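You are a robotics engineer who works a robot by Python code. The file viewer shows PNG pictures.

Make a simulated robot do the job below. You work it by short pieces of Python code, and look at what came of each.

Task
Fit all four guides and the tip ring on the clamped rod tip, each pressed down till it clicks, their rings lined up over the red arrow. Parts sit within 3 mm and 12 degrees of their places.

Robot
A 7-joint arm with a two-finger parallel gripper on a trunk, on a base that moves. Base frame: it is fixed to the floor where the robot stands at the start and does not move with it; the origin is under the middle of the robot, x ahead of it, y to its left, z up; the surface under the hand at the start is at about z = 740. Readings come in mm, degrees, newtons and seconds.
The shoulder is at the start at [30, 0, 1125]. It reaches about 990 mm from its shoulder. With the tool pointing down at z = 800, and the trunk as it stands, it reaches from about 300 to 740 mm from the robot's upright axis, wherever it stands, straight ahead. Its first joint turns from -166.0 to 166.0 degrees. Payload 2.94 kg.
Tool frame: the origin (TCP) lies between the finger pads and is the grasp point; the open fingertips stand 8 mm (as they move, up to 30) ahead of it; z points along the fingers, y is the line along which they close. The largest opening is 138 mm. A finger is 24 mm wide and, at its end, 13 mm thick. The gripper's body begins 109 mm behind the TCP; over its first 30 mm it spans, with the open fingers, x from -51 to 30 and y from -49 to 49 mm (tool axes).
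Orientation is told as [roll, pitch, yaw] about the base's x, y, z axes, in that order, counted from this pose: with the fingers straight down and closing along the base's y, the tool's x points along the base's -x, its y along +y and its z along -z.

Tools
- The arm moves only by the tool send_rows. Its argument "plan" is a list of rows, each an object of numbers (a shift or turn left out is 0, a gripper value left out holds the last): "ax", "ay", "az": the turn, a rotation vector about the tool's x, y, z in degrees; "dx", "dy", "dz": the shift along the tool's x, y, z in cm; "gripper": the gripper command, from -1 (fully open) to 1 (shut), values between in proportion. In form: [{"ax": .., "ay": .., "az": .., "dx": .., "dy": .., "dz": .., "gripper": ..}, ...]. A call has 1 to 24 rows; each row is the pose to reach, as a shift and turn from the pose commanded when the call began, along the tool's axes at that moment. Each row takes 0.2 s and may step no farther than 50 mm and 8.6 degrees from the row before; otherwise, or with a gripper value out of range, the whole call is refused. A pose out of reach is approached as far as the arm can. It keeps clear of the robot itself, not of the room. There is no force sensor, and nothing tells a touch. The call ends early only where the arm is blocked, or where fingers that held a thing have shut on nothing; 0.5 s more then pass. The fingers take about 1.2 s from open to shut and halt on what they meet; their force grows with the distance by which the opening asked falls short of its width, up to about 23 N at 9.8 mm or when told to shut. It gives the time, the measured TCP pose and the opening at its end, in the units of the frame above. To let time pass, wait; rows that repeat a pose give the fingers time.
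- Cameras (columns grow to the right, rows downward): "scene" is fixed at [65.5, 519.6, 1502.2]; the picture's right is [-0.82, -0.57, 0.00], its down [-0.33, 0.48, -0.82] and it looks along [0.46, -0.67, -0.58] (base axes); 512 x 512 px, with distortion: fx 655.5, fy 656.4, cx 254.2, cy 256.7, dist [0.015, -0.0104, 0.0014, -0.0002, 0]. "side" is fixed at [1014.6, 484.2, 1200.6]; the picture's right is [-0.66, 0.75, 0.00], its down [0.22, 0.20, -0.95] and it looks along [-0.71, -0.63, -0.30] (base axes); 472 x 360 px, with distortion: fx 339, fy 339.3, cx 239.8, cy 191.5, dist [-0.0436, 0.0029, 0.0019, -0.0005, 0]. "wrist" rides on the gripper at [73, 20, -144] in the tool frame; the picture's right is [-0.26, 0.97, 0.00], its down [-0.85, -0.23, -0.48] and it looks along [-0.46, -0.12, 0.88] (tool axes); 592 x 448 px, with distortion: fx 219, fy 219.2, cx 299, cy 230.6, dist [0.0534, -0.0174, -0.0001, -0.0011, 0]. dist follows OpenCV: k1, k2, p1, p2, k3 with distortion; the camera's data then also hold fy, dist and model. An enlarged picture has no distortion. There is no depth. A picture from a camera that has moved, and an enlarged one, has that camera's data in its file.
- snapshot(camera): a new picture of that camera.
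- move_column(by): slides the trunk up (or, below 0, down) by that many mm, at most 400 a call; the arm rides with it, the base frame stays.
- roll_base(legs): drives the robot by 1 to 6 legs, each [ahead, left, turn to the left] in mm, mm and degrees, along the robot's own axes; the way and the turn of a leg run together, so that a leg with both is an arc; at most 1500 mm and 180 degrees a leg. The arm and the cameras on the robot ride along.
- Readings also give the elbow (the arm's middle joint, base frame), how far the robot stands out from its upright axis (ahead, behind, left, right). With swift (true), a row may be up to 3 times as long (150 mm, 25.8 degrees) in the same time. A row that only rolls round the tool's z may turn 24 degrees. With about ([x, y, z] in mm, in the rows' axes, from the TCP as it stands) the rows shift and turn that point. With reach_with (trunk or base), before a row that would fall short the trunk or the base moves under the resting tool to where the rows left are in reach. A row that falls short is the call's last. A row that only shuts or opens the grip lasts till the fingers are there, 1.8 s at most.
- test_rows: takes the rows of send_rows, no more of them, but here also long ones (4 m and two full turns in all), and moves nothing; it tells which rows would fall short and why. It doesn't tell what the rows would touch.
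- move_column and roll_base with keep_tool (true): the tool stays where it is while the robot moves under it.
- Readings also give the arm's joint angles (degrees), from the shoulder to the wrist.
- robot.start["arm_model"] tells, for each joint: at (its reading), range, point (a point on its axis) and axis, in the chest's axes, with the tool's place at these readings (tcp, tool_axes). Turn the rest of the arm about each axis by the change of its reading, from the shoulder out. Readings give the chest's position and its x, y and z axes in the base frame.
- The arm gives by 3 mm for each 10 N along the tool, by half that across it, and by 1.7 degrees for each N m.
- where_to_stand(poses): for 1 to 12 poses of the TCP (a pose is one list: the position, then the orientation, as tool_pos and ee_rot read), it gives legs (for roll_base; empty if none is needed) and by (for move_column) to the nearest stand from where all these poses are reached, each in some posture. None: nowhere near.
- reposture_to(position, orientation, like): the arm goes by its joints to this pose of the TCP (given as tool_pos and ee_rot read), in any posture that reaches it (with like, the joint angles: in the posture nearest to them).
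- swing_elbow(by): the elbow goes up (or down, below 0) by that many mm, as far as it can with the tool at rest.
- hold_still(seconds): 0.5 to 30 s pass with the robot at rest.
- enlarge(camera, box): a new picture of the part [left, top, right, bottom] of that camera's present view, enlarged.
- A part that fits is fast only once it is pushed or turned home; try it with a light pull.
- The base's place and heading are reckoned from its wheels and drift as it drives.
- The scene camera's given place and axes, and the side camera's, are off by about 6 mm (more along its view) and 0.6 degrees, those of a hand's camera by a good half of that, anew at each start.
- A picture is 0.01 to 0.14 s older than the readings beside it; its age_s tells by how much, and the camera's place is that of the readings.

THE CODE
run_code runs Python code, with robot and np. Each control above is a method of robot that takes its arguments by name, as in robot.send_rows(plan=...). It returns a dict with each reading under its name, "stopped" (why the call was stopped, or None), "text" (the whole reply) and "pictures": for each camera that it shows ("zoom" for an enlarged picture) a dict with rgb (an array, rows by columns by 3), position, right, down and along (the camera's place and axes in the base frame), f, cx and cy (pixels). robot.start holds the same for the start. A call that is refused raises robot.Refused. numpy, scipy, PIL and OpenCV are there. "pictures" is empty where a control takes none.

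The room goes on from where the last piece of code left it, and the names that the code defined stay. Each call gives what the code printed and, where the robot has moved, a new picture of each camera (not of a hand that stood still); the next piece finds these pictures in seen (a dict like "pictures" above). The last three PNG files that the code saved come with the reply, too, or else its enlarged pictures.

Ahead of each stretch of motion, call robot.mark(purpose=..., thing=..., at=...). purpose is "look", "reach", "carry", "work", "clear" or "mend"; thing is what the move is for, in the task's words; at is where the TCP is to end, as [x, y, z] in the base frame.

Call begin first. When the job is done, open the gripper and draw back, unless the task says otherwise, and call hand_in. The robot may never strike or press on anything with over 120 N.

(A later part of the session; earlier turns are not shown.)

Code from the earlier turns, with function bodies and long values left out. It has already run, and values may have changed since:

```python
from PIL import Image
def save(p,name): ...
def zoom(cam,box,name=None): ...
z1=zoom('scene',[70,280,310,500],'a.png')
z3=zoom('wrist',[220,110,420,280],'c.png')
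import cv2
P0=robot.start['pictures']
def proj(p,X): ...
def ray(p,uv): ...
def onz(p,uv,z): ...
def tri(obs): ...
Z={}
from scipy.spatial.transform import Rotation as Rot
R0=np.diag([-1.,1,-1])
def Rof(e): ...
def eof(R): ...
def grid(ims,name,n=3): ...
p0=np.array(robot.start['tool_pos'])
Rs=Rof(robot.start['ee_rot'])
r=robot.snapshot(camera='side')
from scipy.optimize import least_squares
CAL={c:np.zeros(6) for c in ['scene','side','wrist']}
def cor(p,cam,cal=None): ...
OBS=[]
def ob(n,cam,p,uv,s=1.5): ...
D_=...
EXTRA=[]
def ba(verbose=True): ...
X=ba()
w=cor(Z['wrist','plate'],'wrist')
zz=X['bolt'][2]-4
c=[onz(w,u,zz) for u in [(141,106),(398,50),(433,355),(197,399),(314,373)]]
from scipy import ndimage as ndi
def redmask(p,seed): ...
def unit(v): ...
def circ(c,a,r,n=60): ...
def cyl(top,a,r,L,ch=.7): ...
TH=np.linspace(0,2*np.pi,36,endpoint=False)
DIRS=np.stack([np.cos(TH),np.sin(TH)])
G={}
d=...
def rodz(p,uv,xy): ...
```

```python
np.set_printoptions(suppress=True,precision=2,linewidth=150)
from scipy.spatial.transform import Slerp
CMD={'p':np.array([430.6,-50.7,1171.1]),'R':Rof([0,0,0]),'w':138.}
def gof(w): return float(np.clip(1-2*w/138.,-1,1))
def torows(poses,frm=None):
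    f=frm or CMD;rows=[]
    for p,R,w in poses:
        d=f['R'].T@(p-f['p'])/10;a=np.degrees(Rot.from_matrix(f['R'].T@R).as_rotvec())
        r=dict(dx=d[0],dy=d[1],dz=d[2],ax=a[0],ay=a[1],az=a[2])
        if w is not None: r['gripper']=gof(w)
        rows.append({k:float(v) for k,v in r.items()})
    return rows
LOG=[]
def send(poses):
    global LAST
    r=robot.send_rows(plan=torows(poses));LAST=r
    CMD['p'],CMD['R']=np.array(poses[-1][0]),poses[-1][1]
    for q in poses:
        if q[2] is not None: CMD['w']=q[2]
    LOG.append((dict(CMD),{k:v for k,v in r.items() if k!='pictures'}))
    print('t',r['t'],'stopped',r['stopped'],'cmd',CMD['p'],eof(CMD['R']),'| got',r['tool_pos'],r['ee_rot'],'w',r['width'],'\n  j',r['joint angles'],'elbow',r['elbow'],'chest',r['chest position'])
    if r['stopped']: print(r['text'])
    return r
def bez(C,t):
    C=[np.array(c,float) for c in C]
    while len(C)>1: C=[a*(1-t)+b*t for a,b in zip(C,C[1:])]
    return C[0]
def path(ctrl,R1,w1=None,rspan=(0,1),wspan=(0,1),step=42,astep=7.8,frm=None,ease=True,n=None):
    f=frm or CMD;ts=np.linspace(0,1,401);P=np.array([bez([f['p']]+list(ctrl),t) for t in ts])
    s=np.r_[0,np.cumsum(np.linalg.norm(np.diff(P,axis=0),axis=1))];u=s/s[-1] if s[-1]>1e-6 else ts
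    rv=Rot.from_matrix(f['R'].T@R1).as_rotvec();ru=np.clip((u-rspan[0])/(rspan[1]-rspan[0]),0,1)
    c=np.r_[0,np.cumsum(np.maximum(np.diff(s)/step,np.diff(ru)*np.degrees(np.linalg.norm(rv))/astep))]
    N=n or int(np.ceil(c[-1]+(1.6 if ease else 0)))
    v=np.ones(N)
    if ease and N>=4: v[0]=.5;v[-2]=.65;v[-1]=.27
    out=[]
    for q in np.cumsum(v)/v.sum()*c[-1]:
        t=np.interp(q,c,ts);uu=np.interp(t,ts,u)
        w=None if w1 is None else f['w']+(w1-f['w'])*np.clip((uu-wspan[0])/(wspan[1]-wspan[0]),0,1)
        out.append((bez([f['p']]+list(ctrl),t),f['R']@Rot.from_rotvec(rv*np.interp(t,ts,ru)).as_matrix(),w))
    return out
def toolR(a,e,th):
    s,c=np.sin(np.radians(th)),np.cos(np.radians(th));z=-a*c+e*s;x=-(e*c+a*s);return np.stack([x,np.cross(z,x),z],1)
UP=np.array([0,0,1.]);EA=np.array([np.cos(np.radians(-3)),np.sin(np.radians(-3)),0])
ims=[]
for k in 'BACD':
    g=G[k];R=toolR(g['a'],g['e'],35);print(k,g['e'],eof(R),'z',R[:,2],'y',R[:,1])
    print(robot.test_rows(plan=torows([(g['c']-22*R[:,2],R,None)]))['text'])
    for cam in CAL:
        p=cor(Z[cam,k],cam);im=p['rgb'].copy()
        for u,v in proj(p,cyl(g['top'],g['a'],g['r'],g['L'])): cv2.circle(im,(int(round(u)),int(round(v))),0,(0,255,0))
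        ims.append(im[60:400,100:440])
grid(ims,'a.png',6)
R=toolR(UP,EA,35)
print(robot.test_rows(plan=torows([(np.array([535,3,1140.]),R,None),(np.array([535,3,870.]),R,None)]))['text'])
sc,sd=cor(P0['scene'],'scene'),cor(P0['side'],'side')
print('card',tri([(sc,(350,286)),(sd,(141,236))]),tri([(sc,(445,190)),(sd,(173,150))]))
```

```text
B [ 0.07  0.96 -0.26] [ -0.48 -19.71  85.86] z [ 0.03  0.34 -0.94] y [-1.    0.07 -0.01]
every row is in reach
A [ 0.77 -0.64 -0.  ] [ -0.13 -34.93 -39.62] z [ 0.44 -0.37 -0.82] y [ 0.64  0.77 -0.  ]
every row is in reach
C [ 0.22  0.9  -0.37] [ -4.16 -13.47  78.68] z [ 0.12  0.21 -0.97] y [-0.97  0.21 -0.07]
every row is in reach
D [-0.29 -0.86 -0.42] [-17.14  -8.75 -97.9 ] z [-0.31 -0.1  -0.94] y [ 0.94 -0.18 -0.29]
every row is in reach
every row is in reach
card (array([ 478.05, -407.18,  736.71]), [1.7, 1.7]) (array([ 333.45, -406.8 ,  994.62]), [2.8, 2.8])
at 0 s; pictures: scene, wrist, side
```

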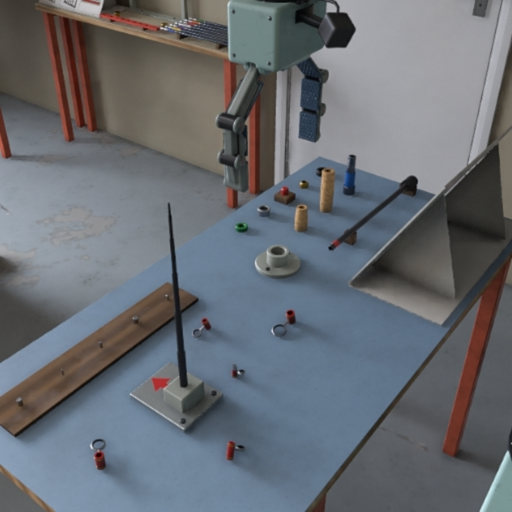

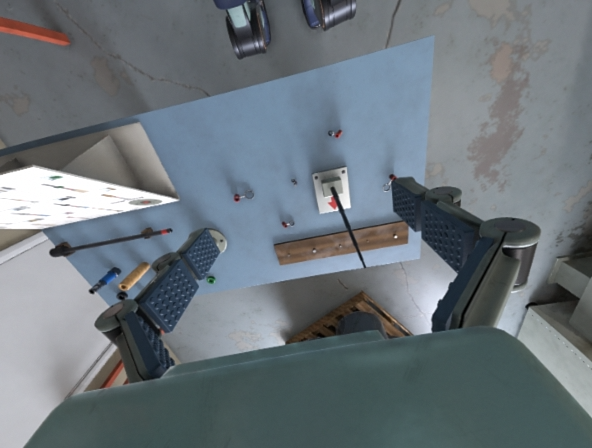

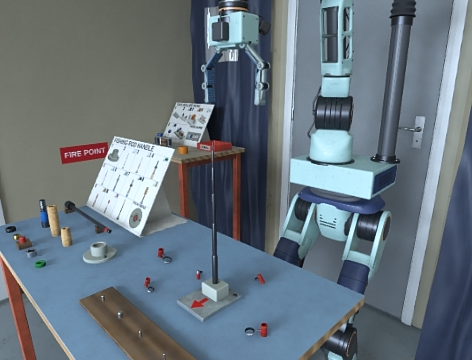

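View /workdir/runs/start0/a.png

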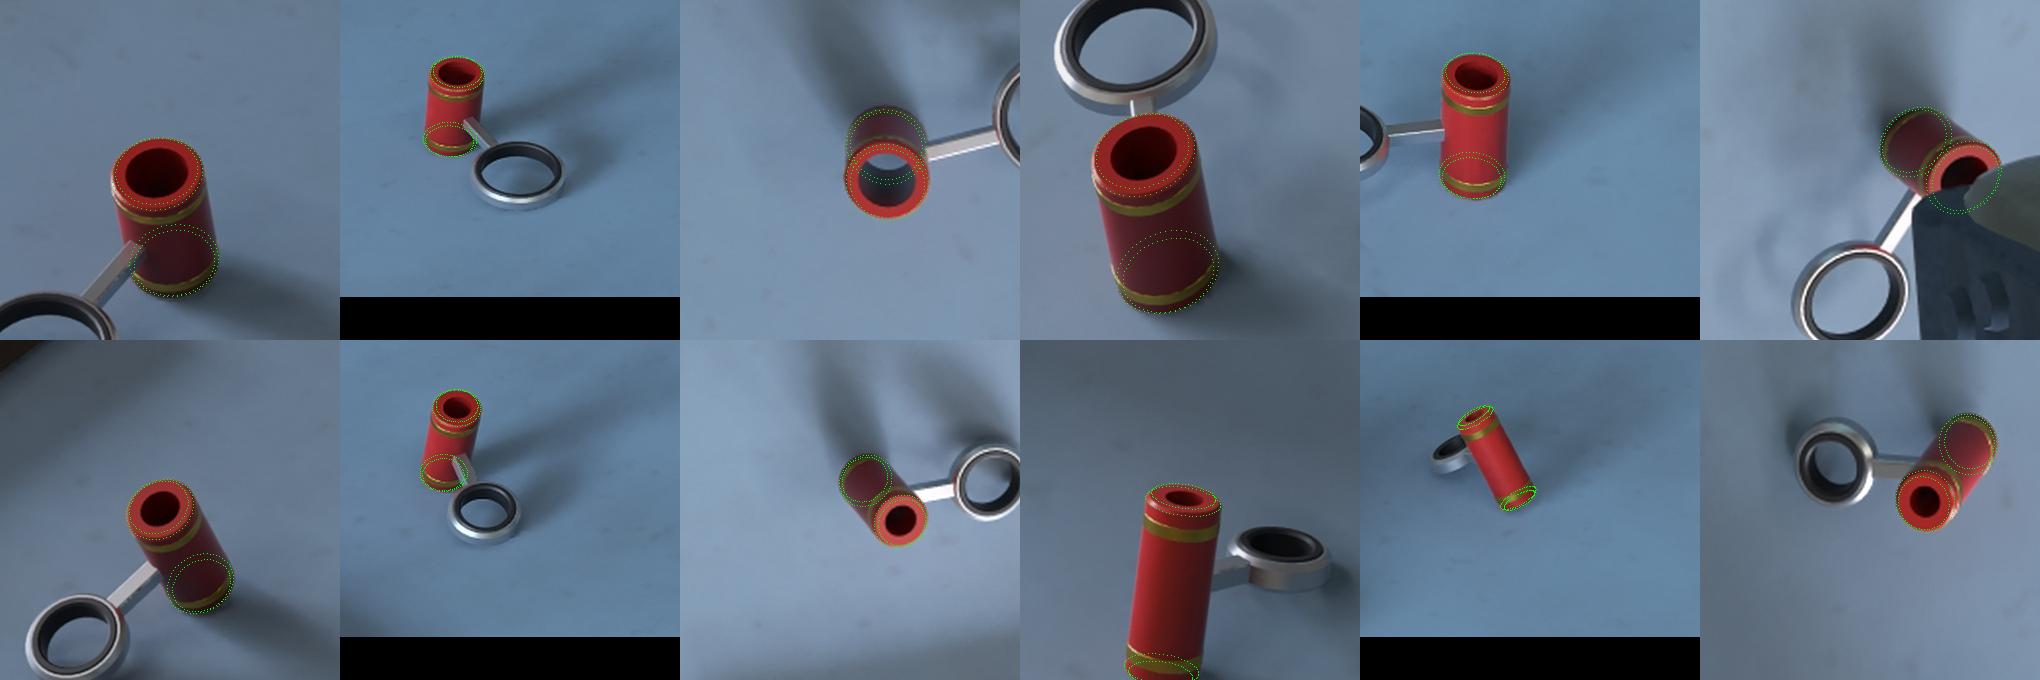

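```python
g=G['B'];R=toolR(g['a'],g['e'],35);pre=g['c']-58*R[:,2]
robot.mark(purpose='reach',thing='largest guide',at=(g['c']-22*R[:,2]).tolist())
ps=path([pre-150*R[:,2],pre],R,32,rspan=(0,.9),wspan=(0,.8));print(len(ps))
r=send(ps)
def look(Xp,tag,mm=(30,30,30),cams=('scene','side','wrist'),name='look.png'):
    ims=[]
    for cam,m in zip(cams,mm):
        s=robot.snapshot(camera=cam)['pictures'][cam];c=cor(s,cam);u,v=proj(c,Xp)[0]
        h=m*s['f']/((Xp-c['position'])@c['along'])
        p=zoom(cam,np.round([u-h,v-h,u+h,v+h]));Z[cam,tag]=p;ims.append(p['rgb'])
    grid(ims,name);return ims
look(g['c']-15*R[:,2],'preB',(45,45,45));print(r.keys())
```

```text
14
t 3.3 stopped None cmd [ 512.99 -270.76  802.37] [ -0.48 -19.71  85.86] | got [512.6, -270.7, 803.7] [-0.3, -19.9, 85.8] w 32.4 
  j [29.1, 59.7, -13.7, 76.1, 33.1, 61.0, -143.4] elbow [310.5, -164.6, 1277.3] chest [1.3, 0.1, 1123.5]
dict_keys(['stopped', 'text', 't', 'tool_pos', 'ee_rot', 'width', 'joint angles', 'elbow', "joints allow a turn about the tool's z of", 'trunk travel left (down, up)', 'robot x, y, heading', 'stands out', 'chest position', 'chest axes', 'pictures'])
at 3 s; pictures: scene, wrist, side, look.png
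```

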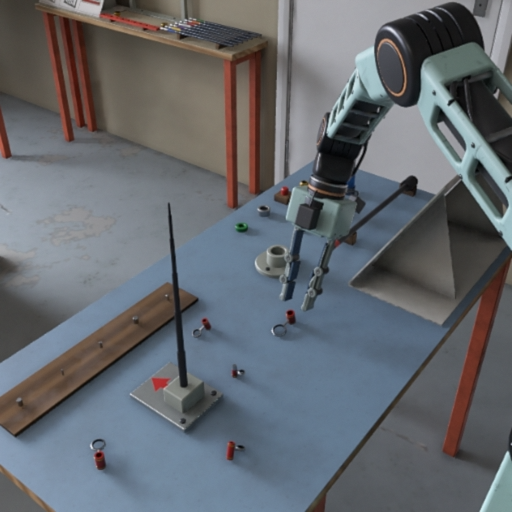

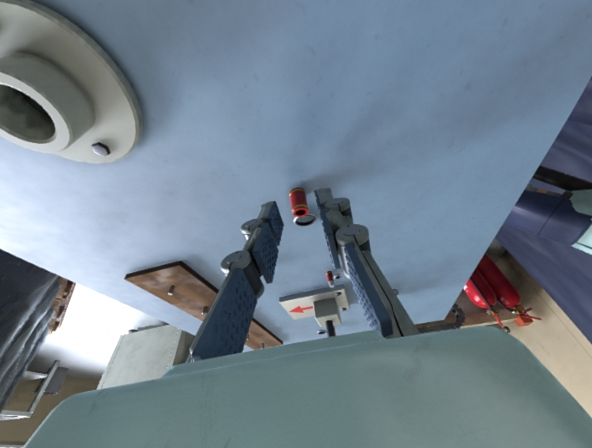

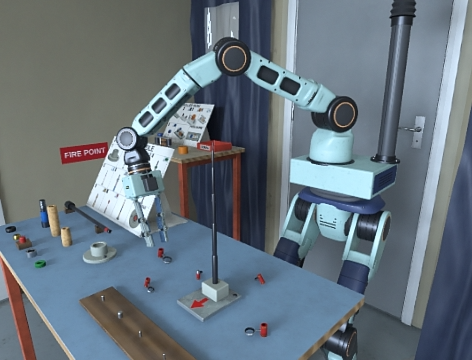

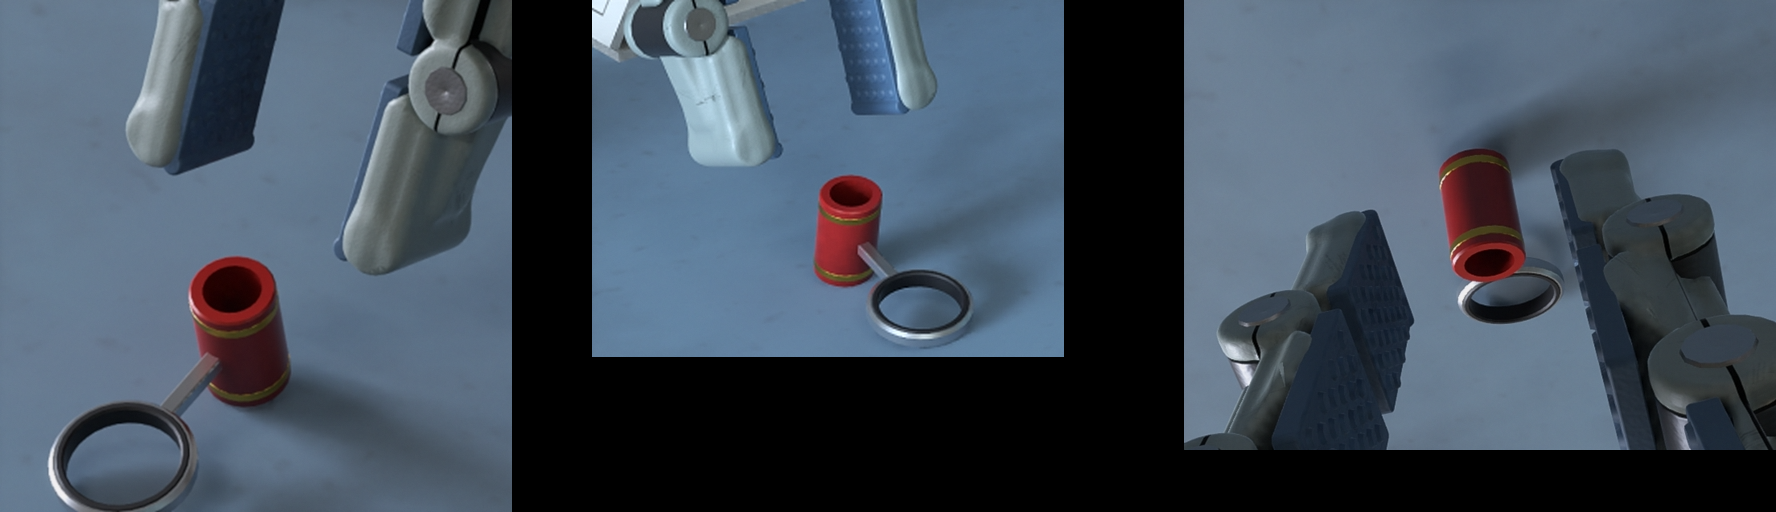

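```python
t='preB'
ob('Btop','wrist',Z['wrist',t],(305,261),2.5)
ob('fa','scene',Z['scene',t],(174,173),3);ob('fa','wrist',Z['wrist',t],(228,321),3);ob('fa','side',Z['side',t],(186,157),3)
ob('fb','scene',Z['scene',t],(252,147),3);ob('fb','wrist',Z['wrist',t],(189,211),3)
ob('fc','scene',Z['scene',t],(340,259),3);ob('fc','side',Z['side',t],(312,114),3)
ob('fd','wrist',Z['wrist',t],(369,162),3);ob('fd','side',Z['side',t],(263,113),3)
X=ba()
pm,Rm=np.array(LAST['tool_pos']),Rof(LAST['ee_rot'])
for n in ['fa','fb','fc','fd','Btop']: print(n,Rm.T@(X[n]-pm))
look(np.array([548,0,760.]),'preB2',(70,),('wrist',))
```

```text
cost 11.406932145271254 {'scene': array([ 1.31, -1.23, -1.34,  0.21, -0.1 , -0.23]), 'side': array([ 2.55, -0.44,  3.05, -0.01,  0.15, -0.4 ]), 'wrist': array([ 1.39,  0.49,  1.4 , -0.27, -0.3 ,  0.02])}
Aring [591.5 142.3 751.7] [1.  1.6 2.1]
Atop [569.6 160.1 762.2] [1.  1.7 2. ]
Bring [ 517.1 -215.3  744.3] [0.9 1.  2.3]
Btop [ 514.4 -245.7  762.4] [0.8 0.9 2.2]
Cring [ 631.  -127.6  743.7] [0.8 1.1 2.2]
Ctop [ 625.9 -144.5  761.5] [0.7 1.  2.2]
Dring [425.9  26.8 744.8] [1.1 1.4 2.1]
Dtop [433.   38.8 761. ] [1.  1.4 2. ]
Tring [507.5 -89.3 752.1] [0.9 1.1 2.1]
Ttop [519.1 -86.1 761.5] [0.8 1.1 2.1]
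bolt [521.2  40.5 750.9] [0.9 1.4 2.1]
fa [ 530.7 -250.9  777.3] [0.8 1.  2.2]
fb [ 528.4 -273.5  769.7] [0.8 1.  2.3]
fc [ 495.1 -248.6  776.4] [1.  1.2 2.3]
fd [ 494.5 -270.9  769.2] [1.1 1.1 2.3]
foot [547.6   3.9 777.3] [0.8 1.2 2.1]
pad1 [ 440.2 -121.7 1195. ] [1.  1.1 2.1]
pad2 [ 417.1 -122.1 1195.6] [1.1 1.1 2.1]
tip [ 547.6    3.8 1094. ] [0.8 1.1 1.9]
[]
fa [-10.79 -16.44  32.1 ]
fb [ 13.08 -15.83  31.54]
fc [-10.17  19.24  32.66]
fd [13.18 18.25 31.87]
Btop [-9.55  0.33 47.35]
at 3 s; pictures: look.png
```

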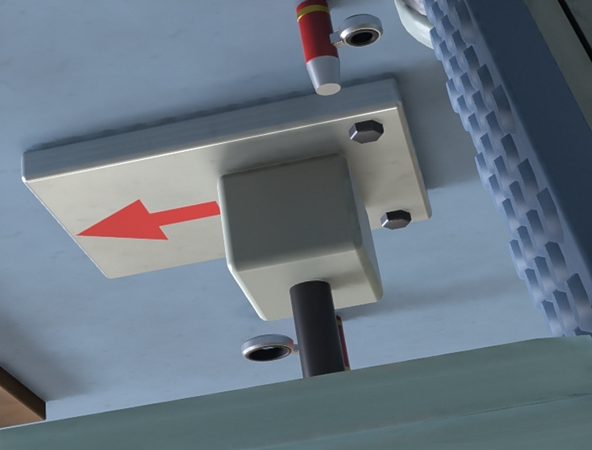

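```python
w=Z['wrist','preB2']
ob('Ttop','wrist',w,(328,89),3);ob('bolt','wrist',w,(396,221),3);ob('Tring','wrist',w,(362,37),3);ob('Aring','wrist',w,(267,353),3)
pm0=(pm*.6+CMD['p']*.4);Rm0=Rm.copy()
EXTRA.append(lambda X:(Rm0.T@(np.mean([X[n] for n in ['fa','fb','fc','fd']],0)-pm0)-[0,0,29.8])/.7)
X=ba()
def fitG():
  for k in 'BACD':
    V=[]
    for cam in CAL:
        if cam=='wrist' and k in 'AB': continue
        p=cor(Z[cam,k],cam);m=redmask(p,proj(p,X[k+'top'])[0]);ys,xs=np.nonzero(m)
        V.append((p,(np.stack([xs,ys],1)@DIRS).max(0)+.4))
    def f(x): return np.concatenate([(proj(p,cyl(x[:3],unit([x[3],x[4],1]),x[5],x[6]))@DIRS).max(0)-h for p,h in V])
    s=least_squares(f,np.r_[X[k+'top'],0,0,8,26],loss='soft_l1');x=s.x;a=unit([x[3],x[4],1])
    d=X[k+'ring']-X[k+'top']
    G[k]=dict(top=x[:3],a=a,r=x[5],L=x[6],c=x[:3]-a*x[6]/2,e=unit(d-a*(a@d)),rr=np.linalg.norm(d-a*(a@d)))
    print(k,x,'rms',s.fun.std().round(2),'low',cyl(x[:3],a,x[5],x[6])[:,2].min().round(1),'c',G[k]['c'],eof(toolR(a,G[k]['e'],35)))
fitG()
print(Rm.T@(G['B']['c']-np.mean([X[n] for n in ['fa','fb','fc','fd']],0)))
```

```text
cost 14.172370008381609 {'scene': array([ 1.7 , -1.96, -1.16,  0.26, -0.14, -0.23]), 'side': array([ 1.17, -0.49,  2.5 ,  0.06,  0.18, -0.37]), 'wrist': array([ 0.55,  1.79,  1.12, -0.3 , -0.25,  0.  ])}
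Aring [592.6 141.5 752.8] [0.7 1.  1. ]
Atop [570.5 159.4 763.3] [0.8 1.1 1. ]
Bring [ 518.1 -215.8  745.9] [0.6 0.6 0.9]
Btop [ 515.3 -246.   764.2] [0.5 0.5 0.8]
Cring [ 632.  -128.2  745.2] [0.5 0.7 0.9]
Ctop [ 626.8 -145.   763.1] [0.4 0.6 0.8]
Dring [426.9  26.  746. ] [0.8 0.9 1. ]
Dtop [434.   38.  762.2] [0.7 0.8 0.9]
Tring [508.5 -90.  753.5] [0.6 0.7 0.8]
Ttop [520.1 -86.7 763. ] [0.5 0.6 0.8]
bolt [522.2  39.7 752. ] [0.7 0.9 0.9]
fa [ 531.6 -251.1  779.1] [0.6 0.6 0.8]
fb [ 529.3 -273.5  771.6] [0.6 0.7 0.8]
fc [ 496.1 -248.8  778.2] [0.7 0.9 0.9]
fd [ 495.5 -270.9  771. ] [0.7 0.8 0.9]
foot [548.5   3.2 778.6] [0.6 0.7 0.9]
pad1 [ 440.9 -122.4 1196.2] [0.8 0.8 1.3]
pad2 [ 417.9 -122.8 1196.9] [0.8 0.9 1.3]
tip [ 548.5    3.  1095. ] [0.6 0.7 1.1]
[]
B [ 515.81 -245.96  764.55    0.02    0.26    7.53   24.93] rms 0.63 low 738.7 c [ 515.54 -249.05  752.47] [ -0.08 -20.57  84.8 ]
A [570.97 159.4  763.62   0.     0.     6.54  25.12] rms 0.72 low 738.5 c [570.94 159.39 751.06] [ -0.13 -34.92 -38.96]
C [ 627.02 -144.69  763.69    0.01    0.4     5.64   25.14] rms 1.2 low 738.5 c [ 626.85 -149.38  752.03] [ -4.34 -13.42  78.4 ]
D [434.1   37.72 762.44   0.21  -0.55   4.95  24.43] rms 0.52 low 739.2 c [431.94  43.54 751.92] [-16.84  -8.63 -97.45]
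[-3.8  -1.39 25.3 ]
at 3 s; pictures: none, as the robot has not moved
```

```python
g=G['B'];R=toolR(g['a'],g['e'],35);gp=g['c']-23*R[:,2]
robot.mark(purpose='reach',thing='largest guide',at=gp.tolist())
ps=path([gp],R,None,n=4)+[(gp,R,0)]
r=send(ps)
look(g['c'],'gB',(35,35,25));
```

```text
t 5.1 stopped None cmd [ 514.77 -257.1   774.01] [ -0.08 -20.57  84.8 ] | got [515.0, -257.1, 775.2] [-0.2, -20.6, 84.9] w 15.7 
  j [29.0, 62.0, -12.2, 76.9, 34.3, 58.1, -143.3] elbow [320.0, -166.2, 1263.2] chest [1.4, 0.1, 1123.5]
at 5 s; pictures: scene, wrist, side, look.png
```

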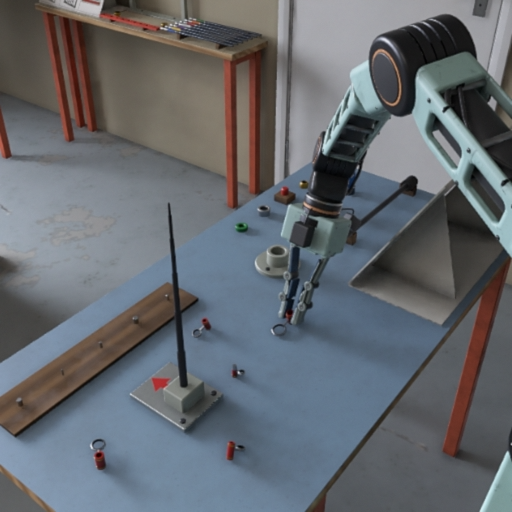

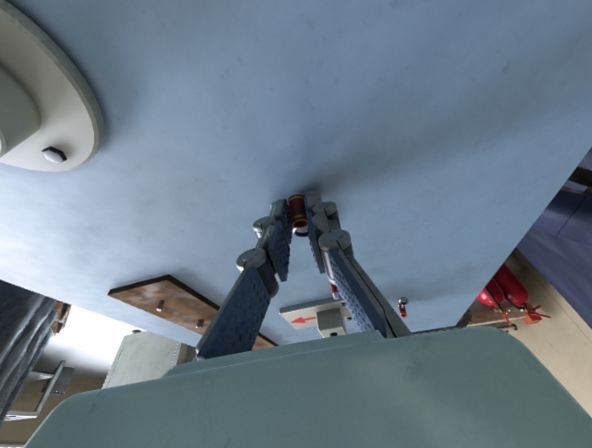

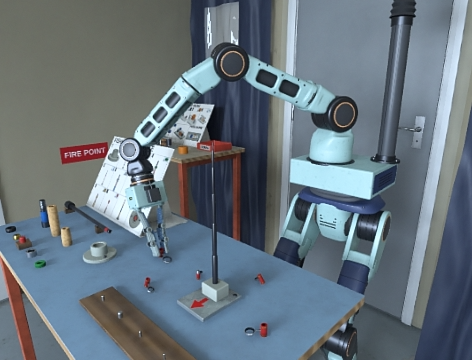

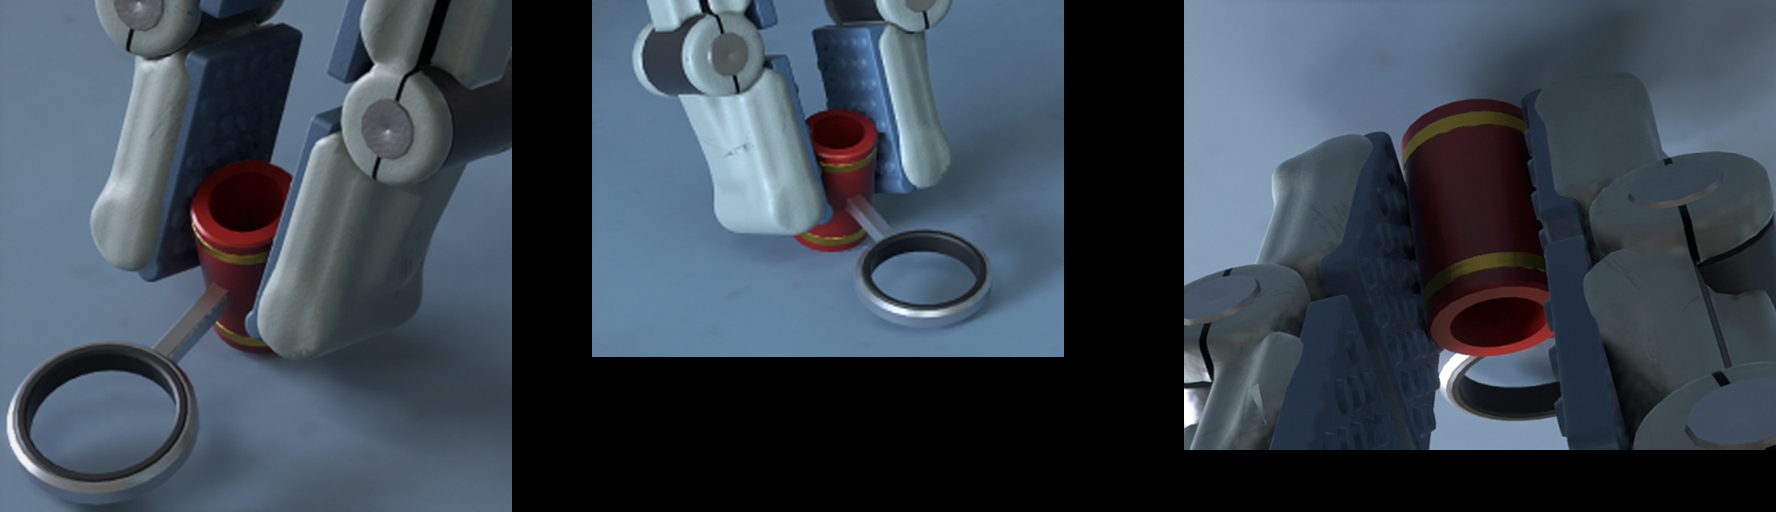

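```python
TIP=X['tip'].copy()
def boxpts(x,y,z,d=10): return np.array(np.meshgrid(*[np.linspace(a,b,max(2,int((b-a)/d)+1)) for a,b in (x,y,z)])).reshape(3,-1).T
HAND=np.vstack([boxpts((-13,13),(-36,36),(-109,30),6),boxpts((-30,30),(-49,49),(-180,-109)),boxpts((-53,-30),(-20,20),(-170,-120)),boxpts((50,97),(-2,42),(-172,-122)),boxpts((-45,45),(-45,45),(-330,-180))])
def clear(ps,held=None):
    out=[];prev=(CMD['p'],CMD['R'])
    for p,R,w in ps:
        m=1e9
        for t in (.33,.66,1):
            Q=HAND if held is None else np.vstack([HAND,held])
            Q=(Q@R.T+p)*t+(1-t)*(Q@prev[1].T+prev[0])
            m=min(m,np.sqrt(((Q[:,:2]-TIP[:2])**2).sum(1)+np.maximum(Q[:,2]-TIP[2],0)**2).min())
        out.append(int(m));prev=(p,R)
    return out
RI=toolR(UP,EA,35)
def heldpts(k,c=(0,0,23)):
    a,e=RI.T@UP,RI.T@EA;c=np.array(c,float)
    return np.vstack([cyl(c+12.5*a,a,G[k]['r'],25),circ(c+G[k]['rr']*e,a,14)])
hov=TIP+[0,0,20]-23*RI[:,2]
ps=path([[512,-262,980],[505,-230,1240],hov+[0,-5,70],hov],RI,None,rspan=(.08,.92));print(len(ps),clear(ps,heldpts('B')),np.array([p[0] for p in ps]))
robot.mark(purpose='carry',thing='largest guide',at=hov.tolist())
r=send(ps)
look(TIP+[0,0,15],'hB',(30,30,25));
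```

```text
16 [207, 207, 205, 203, 198, 192, 183, 171, 151, 126, 103, 80, 55, 37, 18, 9] [[ 514.49 -257.44  794.18]
 [ 513.9  -257.14  834.52]
 [ 513.35 -255.31  874.82]
 [ 512.9  -251.63  914.99]
 [ 512.63 -245.72  954.9 ]
 [ 512.61 -237.14  994.31]
 [ 512.95 -225.3  1032.87]
 [ 513.74 -209.52 1069.97]
 [ 515.13 -188.97 1104.62]
 [ 517.27 -162.86 1135.22]
 [ 520.27 -130.81 1159.39]
 [ 524.13  -93.61 1174.15]
 [ 528.58  -53.78 1176.55]
 [ 533.01  -16.22 1163.54]
 [ 535.04    1.04 1144.35]
 [ 535.3     3.73 1133.86]]
t 8.8 stopped None cmd [ 535.3     3.73 1133.86] [  0. -35.  -3.] | got [534.4, 4.3, 1134.8] [0.5, -35.2, -2.9] w 15.7 
  j [-5.2, -2.0, -3.5, 119.1, -5.0, 28.0, 8.1] elbow [51.8, 1.3, 1487.0] chest [1.3, 0.1, 1123.7]
at 9 s; pictures: scene, wrist, side, look.png
```

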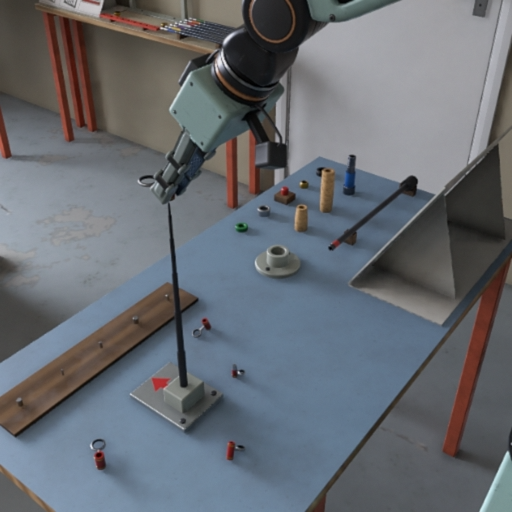

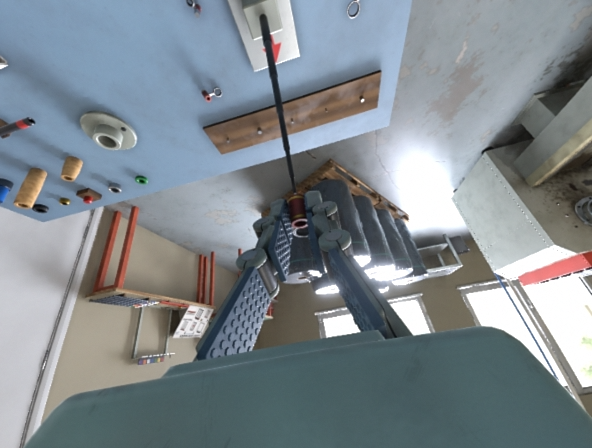

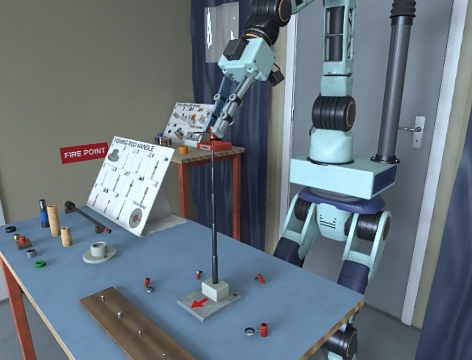

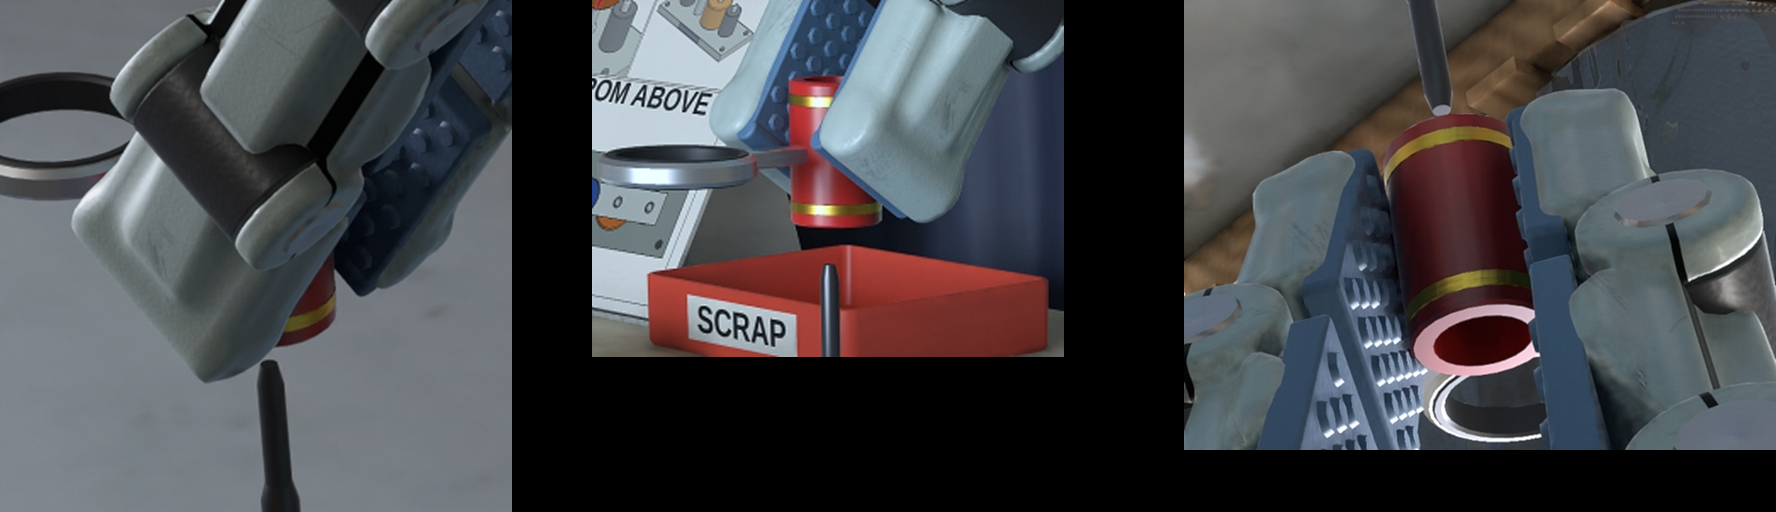

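```python
ob('tip','wrist',Z['wrist','hB'],(257,110),4)
def hulld(pts,q):
    H=cv2.convexHull(pts.astype(np.float32))[:,0].astype(float) if False else pts[cv2.convexHull(pts.astype(np.float32),returnPoints=False)[:,0]]
    E=np.roll(H,-1,0)-H;N=np.stack([E[:,1],-E[:,0]],1);N/=np.linalg.norm(N,axis=1)[:,None]+1e-12
    if ((H-H.mean(0))*N).sum()<0: N=-N
    D=np.asarray(q,float)@N.T-(H*N).sum(1);return D.max(1),N[D.argmax(1)]
def snap(im,q,n,rad=3):
    a=ndi.gaussian_filter(im.astype(float),(.8,.8,0));ts=np.arange(-rad,rad+.01,.25);tg=np.array([-n[1],n[0]])
    pr=np.mean([[ndi.map_coordinates(a[...,c],(q+o*tg+np.outer(ts,n)).T[::-1],order=3) for c in range(3)] for o in (-2,-1,0,1,2)],0)
    gm=np.linalg.norm(np.gradient(pr,axis=1),axis=0);return q+ts[gm.argmax()]*n
def fitheld(k,tag,C,guess=None,L=25.):
    g=G[k];V={}
    for cam,c in C.items():
        p=cor(Z[cam,tag],cam)
        if 'tip' in c:
            d=np.array(c['tip'])-proj(p,TIP)[0];p['cx']+=d[0];p['cy']+=d[1];print(cam,'shift px',d)
        V[cam]=(p,np.array(c.get('edge',[]),float))
    def un(x):
        a=unit([x[3],x[4],1]);e=np.array([np.cos(x[5]),np.sin(x[5]),0]);return x[:3],a,unit(e-a*(a@e))
    def f(x):
        b,a,e=un(x);r=[(x[5]+.05)*.1,x[3]*2,x[4]*2]
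        for cam,(p,E) in V.items():
            k_=.6 if cam=='wrist' else 1
            if len(E): r+=list(k_*hulld(proj(p,cyl(b+L*a,a,g['r'],L)),E)[0])
            if 'top' in C[cam]: r+=list(k_*(proj(p,b+L*a)[0]-C[cam]['top'])/1.5)
            if 'ring' in C[cam]: r+=list(k_*(proj(p,b+14.4*a+g['rr']*e)[0]-C[cam]['ring'])/3)
        return np.array(r)
    x=least_squares(f,np.r_[TIP+[0,0,7] if guess is None else guess,0,0,0],x_scale=[1,1,1,.05,.05,.05]).x
    b,a,e=un(x)
    for cam,(p,E) in V.items():
        if len(E):
            N=hulld(proj(p,cyl(b+L*a,a,g['r'],L)),E)[1];E[:]=[snap(p['rgb'],q,n) for q,n in zip(E,N)]
    s=least_squares(f,x,loss='soft_l1',x_scale=[1,1,1,.05,.05,.05]);b,a,e=un(s.x);ims=[]
    for cam,(p,E) in V.items():
        im=p['rgb'].copy()
        for u,v in proj(p,np.vstack([cyl(b+L*a,a,g['r'],L),circ(b+14.4*a+g['rr']*e,a,1)])): cv2.circle(im,(int(round(u)),int(round(v))),0,(0,255,0))
        for u,v in E: cv2.circle(im,(int(round(u)),int(round(v))),2,(0,255,255))
        ims.append(im)
    grid(ims,'fit.png')
    print('bottom-tip',b-TIP,'lean deg',np.degrees(s.x[3:5]),'heading',np.degrees(s.x[5]).round(1),'res',s.fun[3:].round(1))
    return b,a,e
b,a,e=fitheld('B','hB',{'side':dict(tip=(237,264.5),edge=[(198,90),(199,125),(200,200),(290,205),(290,219),(245,227.5),(230,75.5)],ring=(83,155)),
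'wrist':dict(tip=(257,110),top=(297,339),edge=[(266,114.5),(202,180),(226,330)]),
'scene':dict(tip=(270,363),edge=[(335,290),(290,346)])})
```

```text
side shift px [-2.54 -2.87]
wrist shift px [-17.26  -5.8 ]
scene shift px [ 0.66 -1.27]
bottom-tip [-1.42  0.6   6.73] lean deg [-0.5  -1.62] heading -4.5 res [ 0.   0.9  1.6  1.5  0.9 -2.3 -2.5 -0.   0.2  0.2  2.2 -1.5  0.   2.9 -0.1 -0.6]
at 9 s; pictures: fit.png
```

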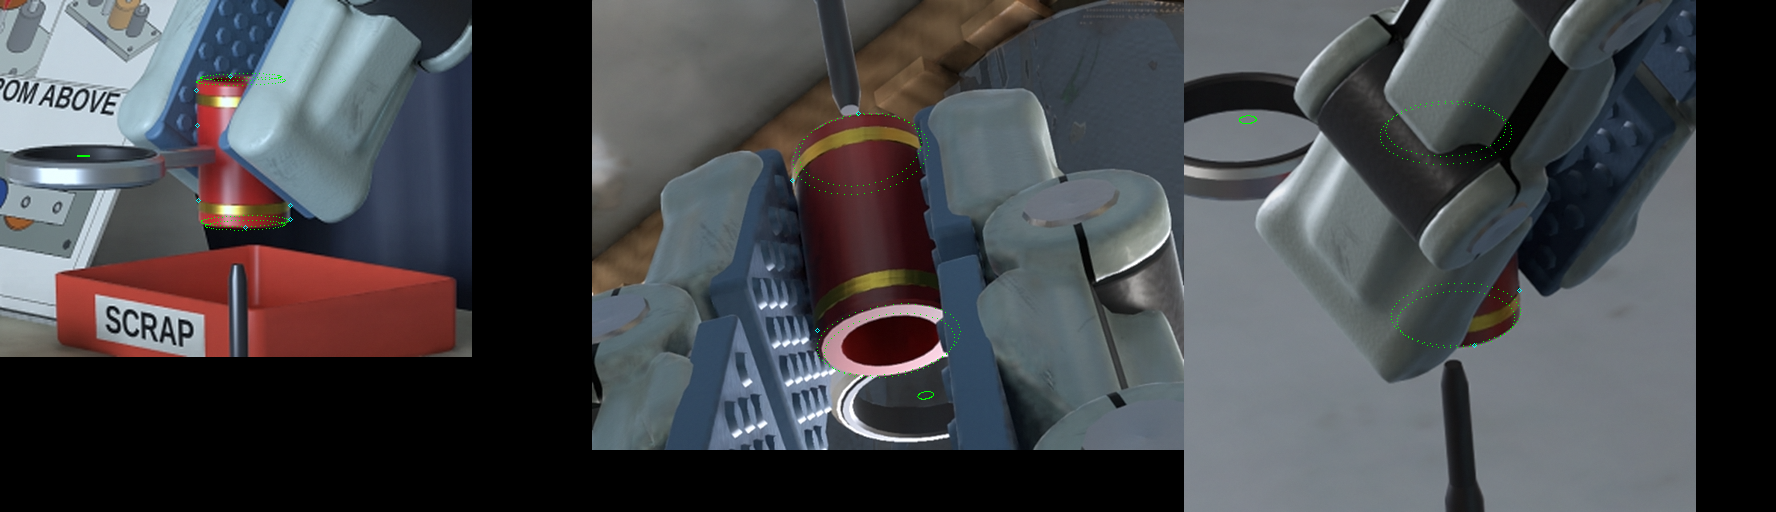

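```python
OBS.pop()
SEAT={k:rodz(cor(Z['side',z],'side'),uv,TIP[:2])[2] for k,(z,uv) in zip('BACDT',[(840,(218,165)),(900,(222,112)),(960,(224,82)),(1020,(220,99)),(1075,(227,180))])};print(SEAT)
H={}
def sethold(b,a,e,gain=1.):
    H['b']=CMD['R'].T@(b-CMD['p'])
    F=np.stack([e,np.cross(a,e),a],1);Fd=np.stack([EA,np.cross(UP,EA),UP],1)
    H['R']=Rot.from_rotvec(gain*Rot.from_matrix(Fd@F.T).as_rotvec()).as_matrix()@CMD['R']
def at(z,w=None): return (np.array([TIP[0],TIP[1],z])-H['R']@H['b'],H['R'],w)
sethold(b,a,e,.8)
ps=[at(z) for z in [1099,1090,1070,1040,1005,972,945,932]]
robot.mark(purpose='carry',thing='largest guide',at=at(SEAT['B'])[0].tolist())
r=send(ps)
look(np.r_[TIP[:2],940],'mB',(34,34,28));
```

```text
{'B': np.float64(847.4016129649568), 'A': np.float64(921.8187194001013), 'C': np.float64(987.7510500078614), 'D': np.float64(1042.5732548090216), 'T': np.float64(1077.2370624173582)}
t 10.9 stopped None cmd [536.93   3.62 964.18] [ -1.6  -34.66  -0.87] | got [536.4, 4.9, 965.3] [-1.3, -34.8, -1.0] w 15.7 
  j [-14.9, 16.2, -13.9, 130.9, -17.5, -1.5, 21.7] elbow [160.9, 28.2, 1461.5] chest [1.3, 0.1, 1123.7]
at 11 s; pictures: scene, wrist, side, look.png
```

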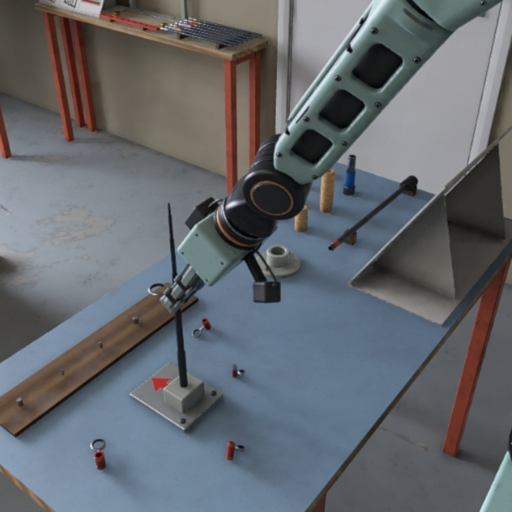

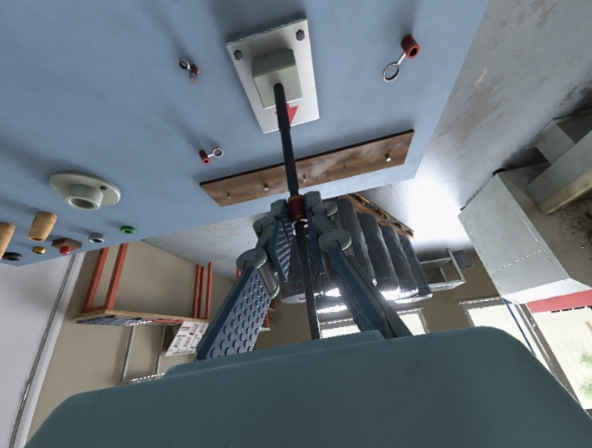

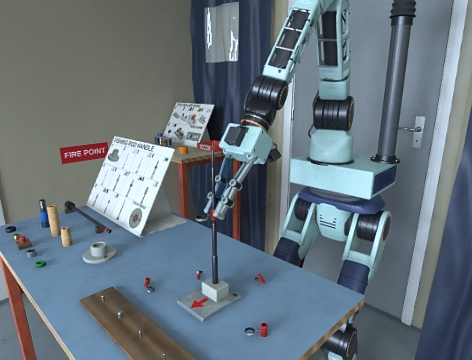

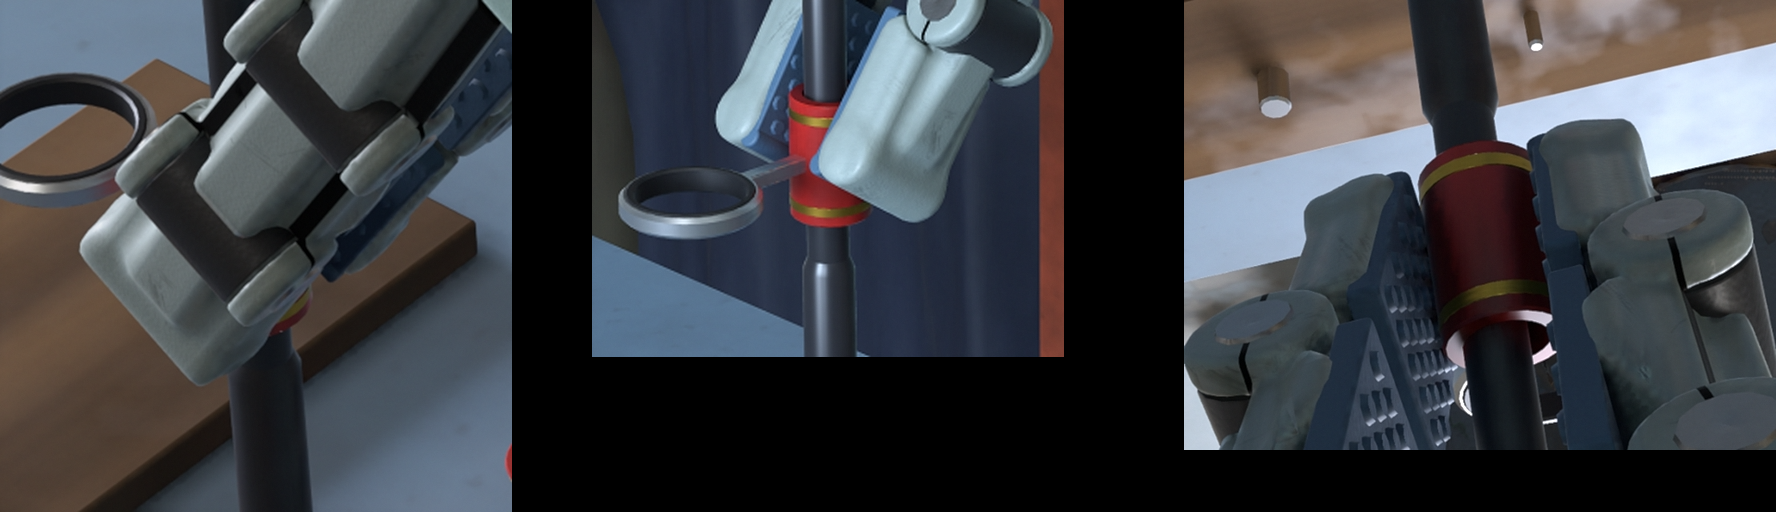

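```python
def head(tag,obs):
    P,e=tri([(cor(Z[c,tag],c),uv) for c,uv in obs.items()]);d=P-TIP
    print('ring',P,e,'r',np.hypot(*d[:2]).round(1),'heading',np.degrees(np.arctan2(d[1],d[0])).round(1))
head('mB',{'side':(98,191),'scene':(65,125)})
H['b']=H['b']+H['R'].T@[-.2,.8,0]
s=SEAT['B']
robot.mark(purpose='work',thing='largest guide',at=at(s-4)[0].tolist())
r=send([at(z) for z in [926,918,908,892,874,860,s+4,s,s-2.5,s-4]])
look(np.r_[TIP[:2],s+10],'sB',(34,34,28));
```

```text
ring [582.31   2.19 946.74] [0.1, 0.1] r 33.8 heading -1.5
t 13.0 stopped None cmd [537.13   2.82 875.58] [ -1.6  -34.66  -0.87] | got [536.0, 4.9, 880.1] [-1.0, -35.2, -1.1] w 15.7 
  j [-18.8, 30.6, -18.8, 132.0, -16.6, -17.0, 24.2] elbow [234.6, 56.0, 1416.7] chest [-1.1, 0.5, 1125.1]
at 13 s; pictures: scene, wrist, side, look.png
```

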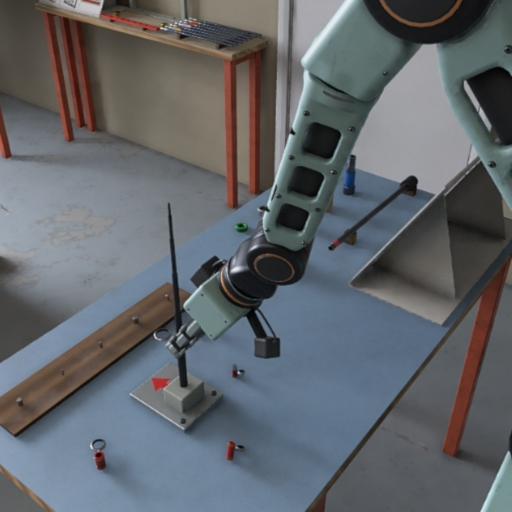

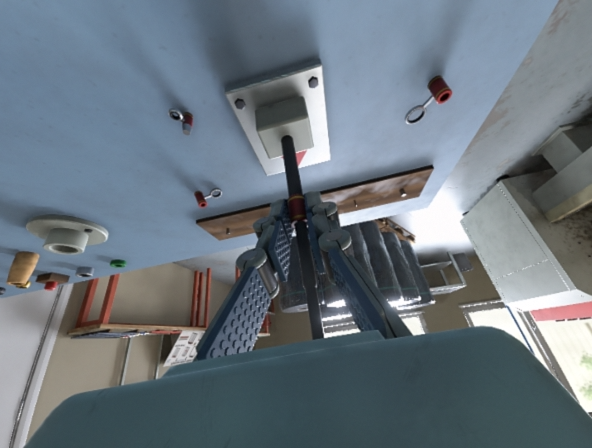

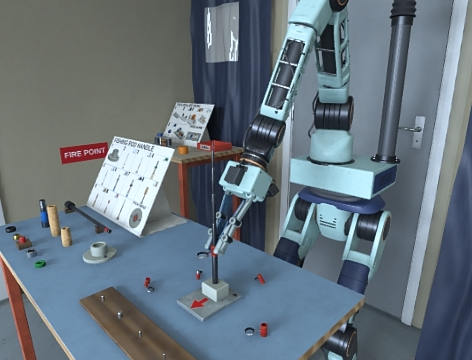

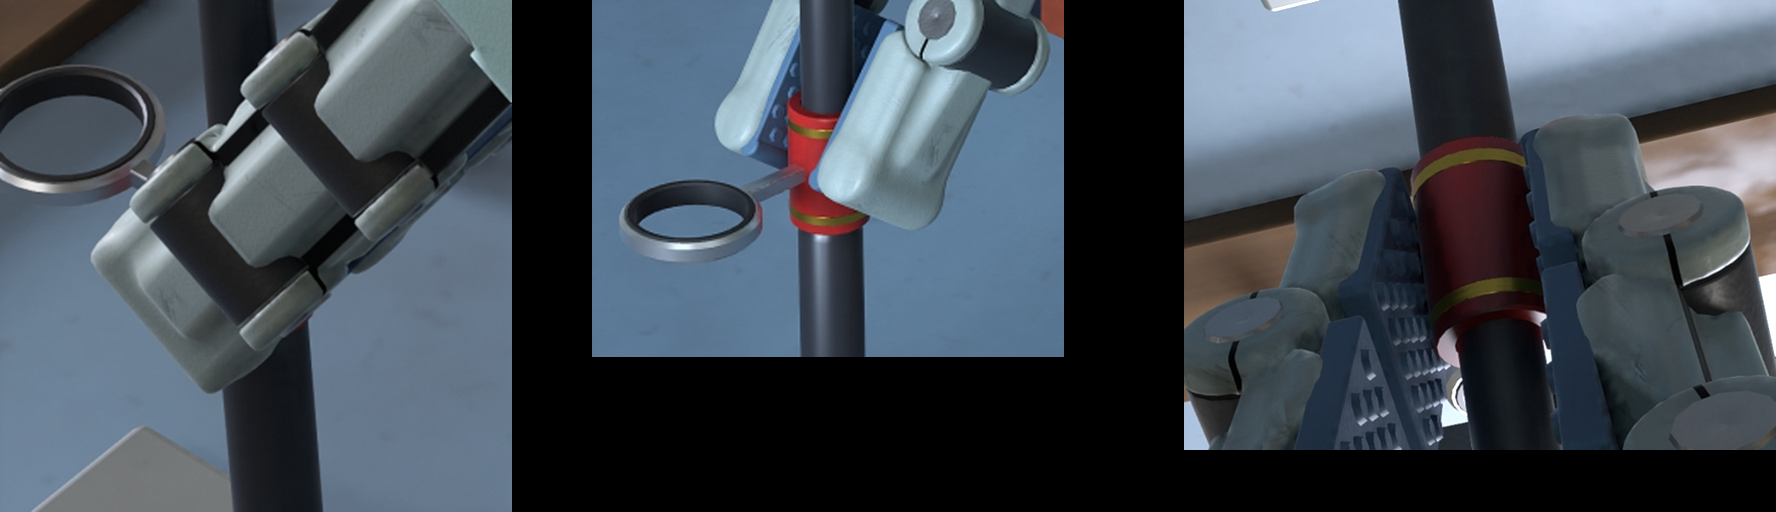

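```python
head('sB',{'side':(99,209),'scene':(70,121)})
def botz(tag,k,uv):
    p=cor(Z['side',tag],'side')
    s=least_squares(lambda z:[proj(p,cyl(np.r_[TIP[:2],z[0]+25],UP,G[k]['r'],25))[:,1].max()-uv],[900.]);return s.x[0]
print('bottom z',botz('sB','B',235.5),SEAT['B'])
def shift(t0,t1,cam,box):
    x0,y0,x1,y1=box;a=Z[cam,t0]['rgb'][y0:y1,x0:x1];m=cv2.matchTemplate(Z[cam,t1]['rgb'],a,cv2.TM_CCOEFF_NORMED);_,q,_,(u,v)=cv2.minMaxLoc(m)
    sub=lambda a,b,c:(a-c)/(2*(a-2*b+c))
    du=sub(*m[v,u-1:u+2]) if 0<u<m.shape[1]-1 else 0;dv=sub(*m[v-1:v+2,u])
    return np.array([u+du-x0,v+dv-y0,q])
robot.mark(purpose='work',thing='largest guide',at=at(s+1.5)[0].tolist())
r=send([at(s-1),at(s+1.5)])
look(np.r_[TIP[:2],s+10],'pB',(34,34,28));
print(shift('sB','pB','side',(20,175,180,270)),shift('sB','pB','scene',(10,55,130,190)))
```

```text
ring [582.49   1.82 863.27] [0.1, 0.1] r 34.0 heading -2.1
bottom z 848.3943386165809 847.4016129649568
t 13.6 stopped None cmd [537.13   2.82 881.08] [ -1.6  -34.66  -0.87] | got [536.1, 4.9, 880.1] [-1.0, -35.0, -1.0] w 15.7 
  j [-18.6, 30.3, -18.7, 132.0, -16.7, -16.6, 24.2] elbow [232.0, 53.8, 1420.0] chest [-0.4, 0.7, 1124.4]
[-0.01  0.14  1.  ] [-0.03  0.09  1.  ]
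at 14 s; pictures: scene, wrist, side, look.png
```

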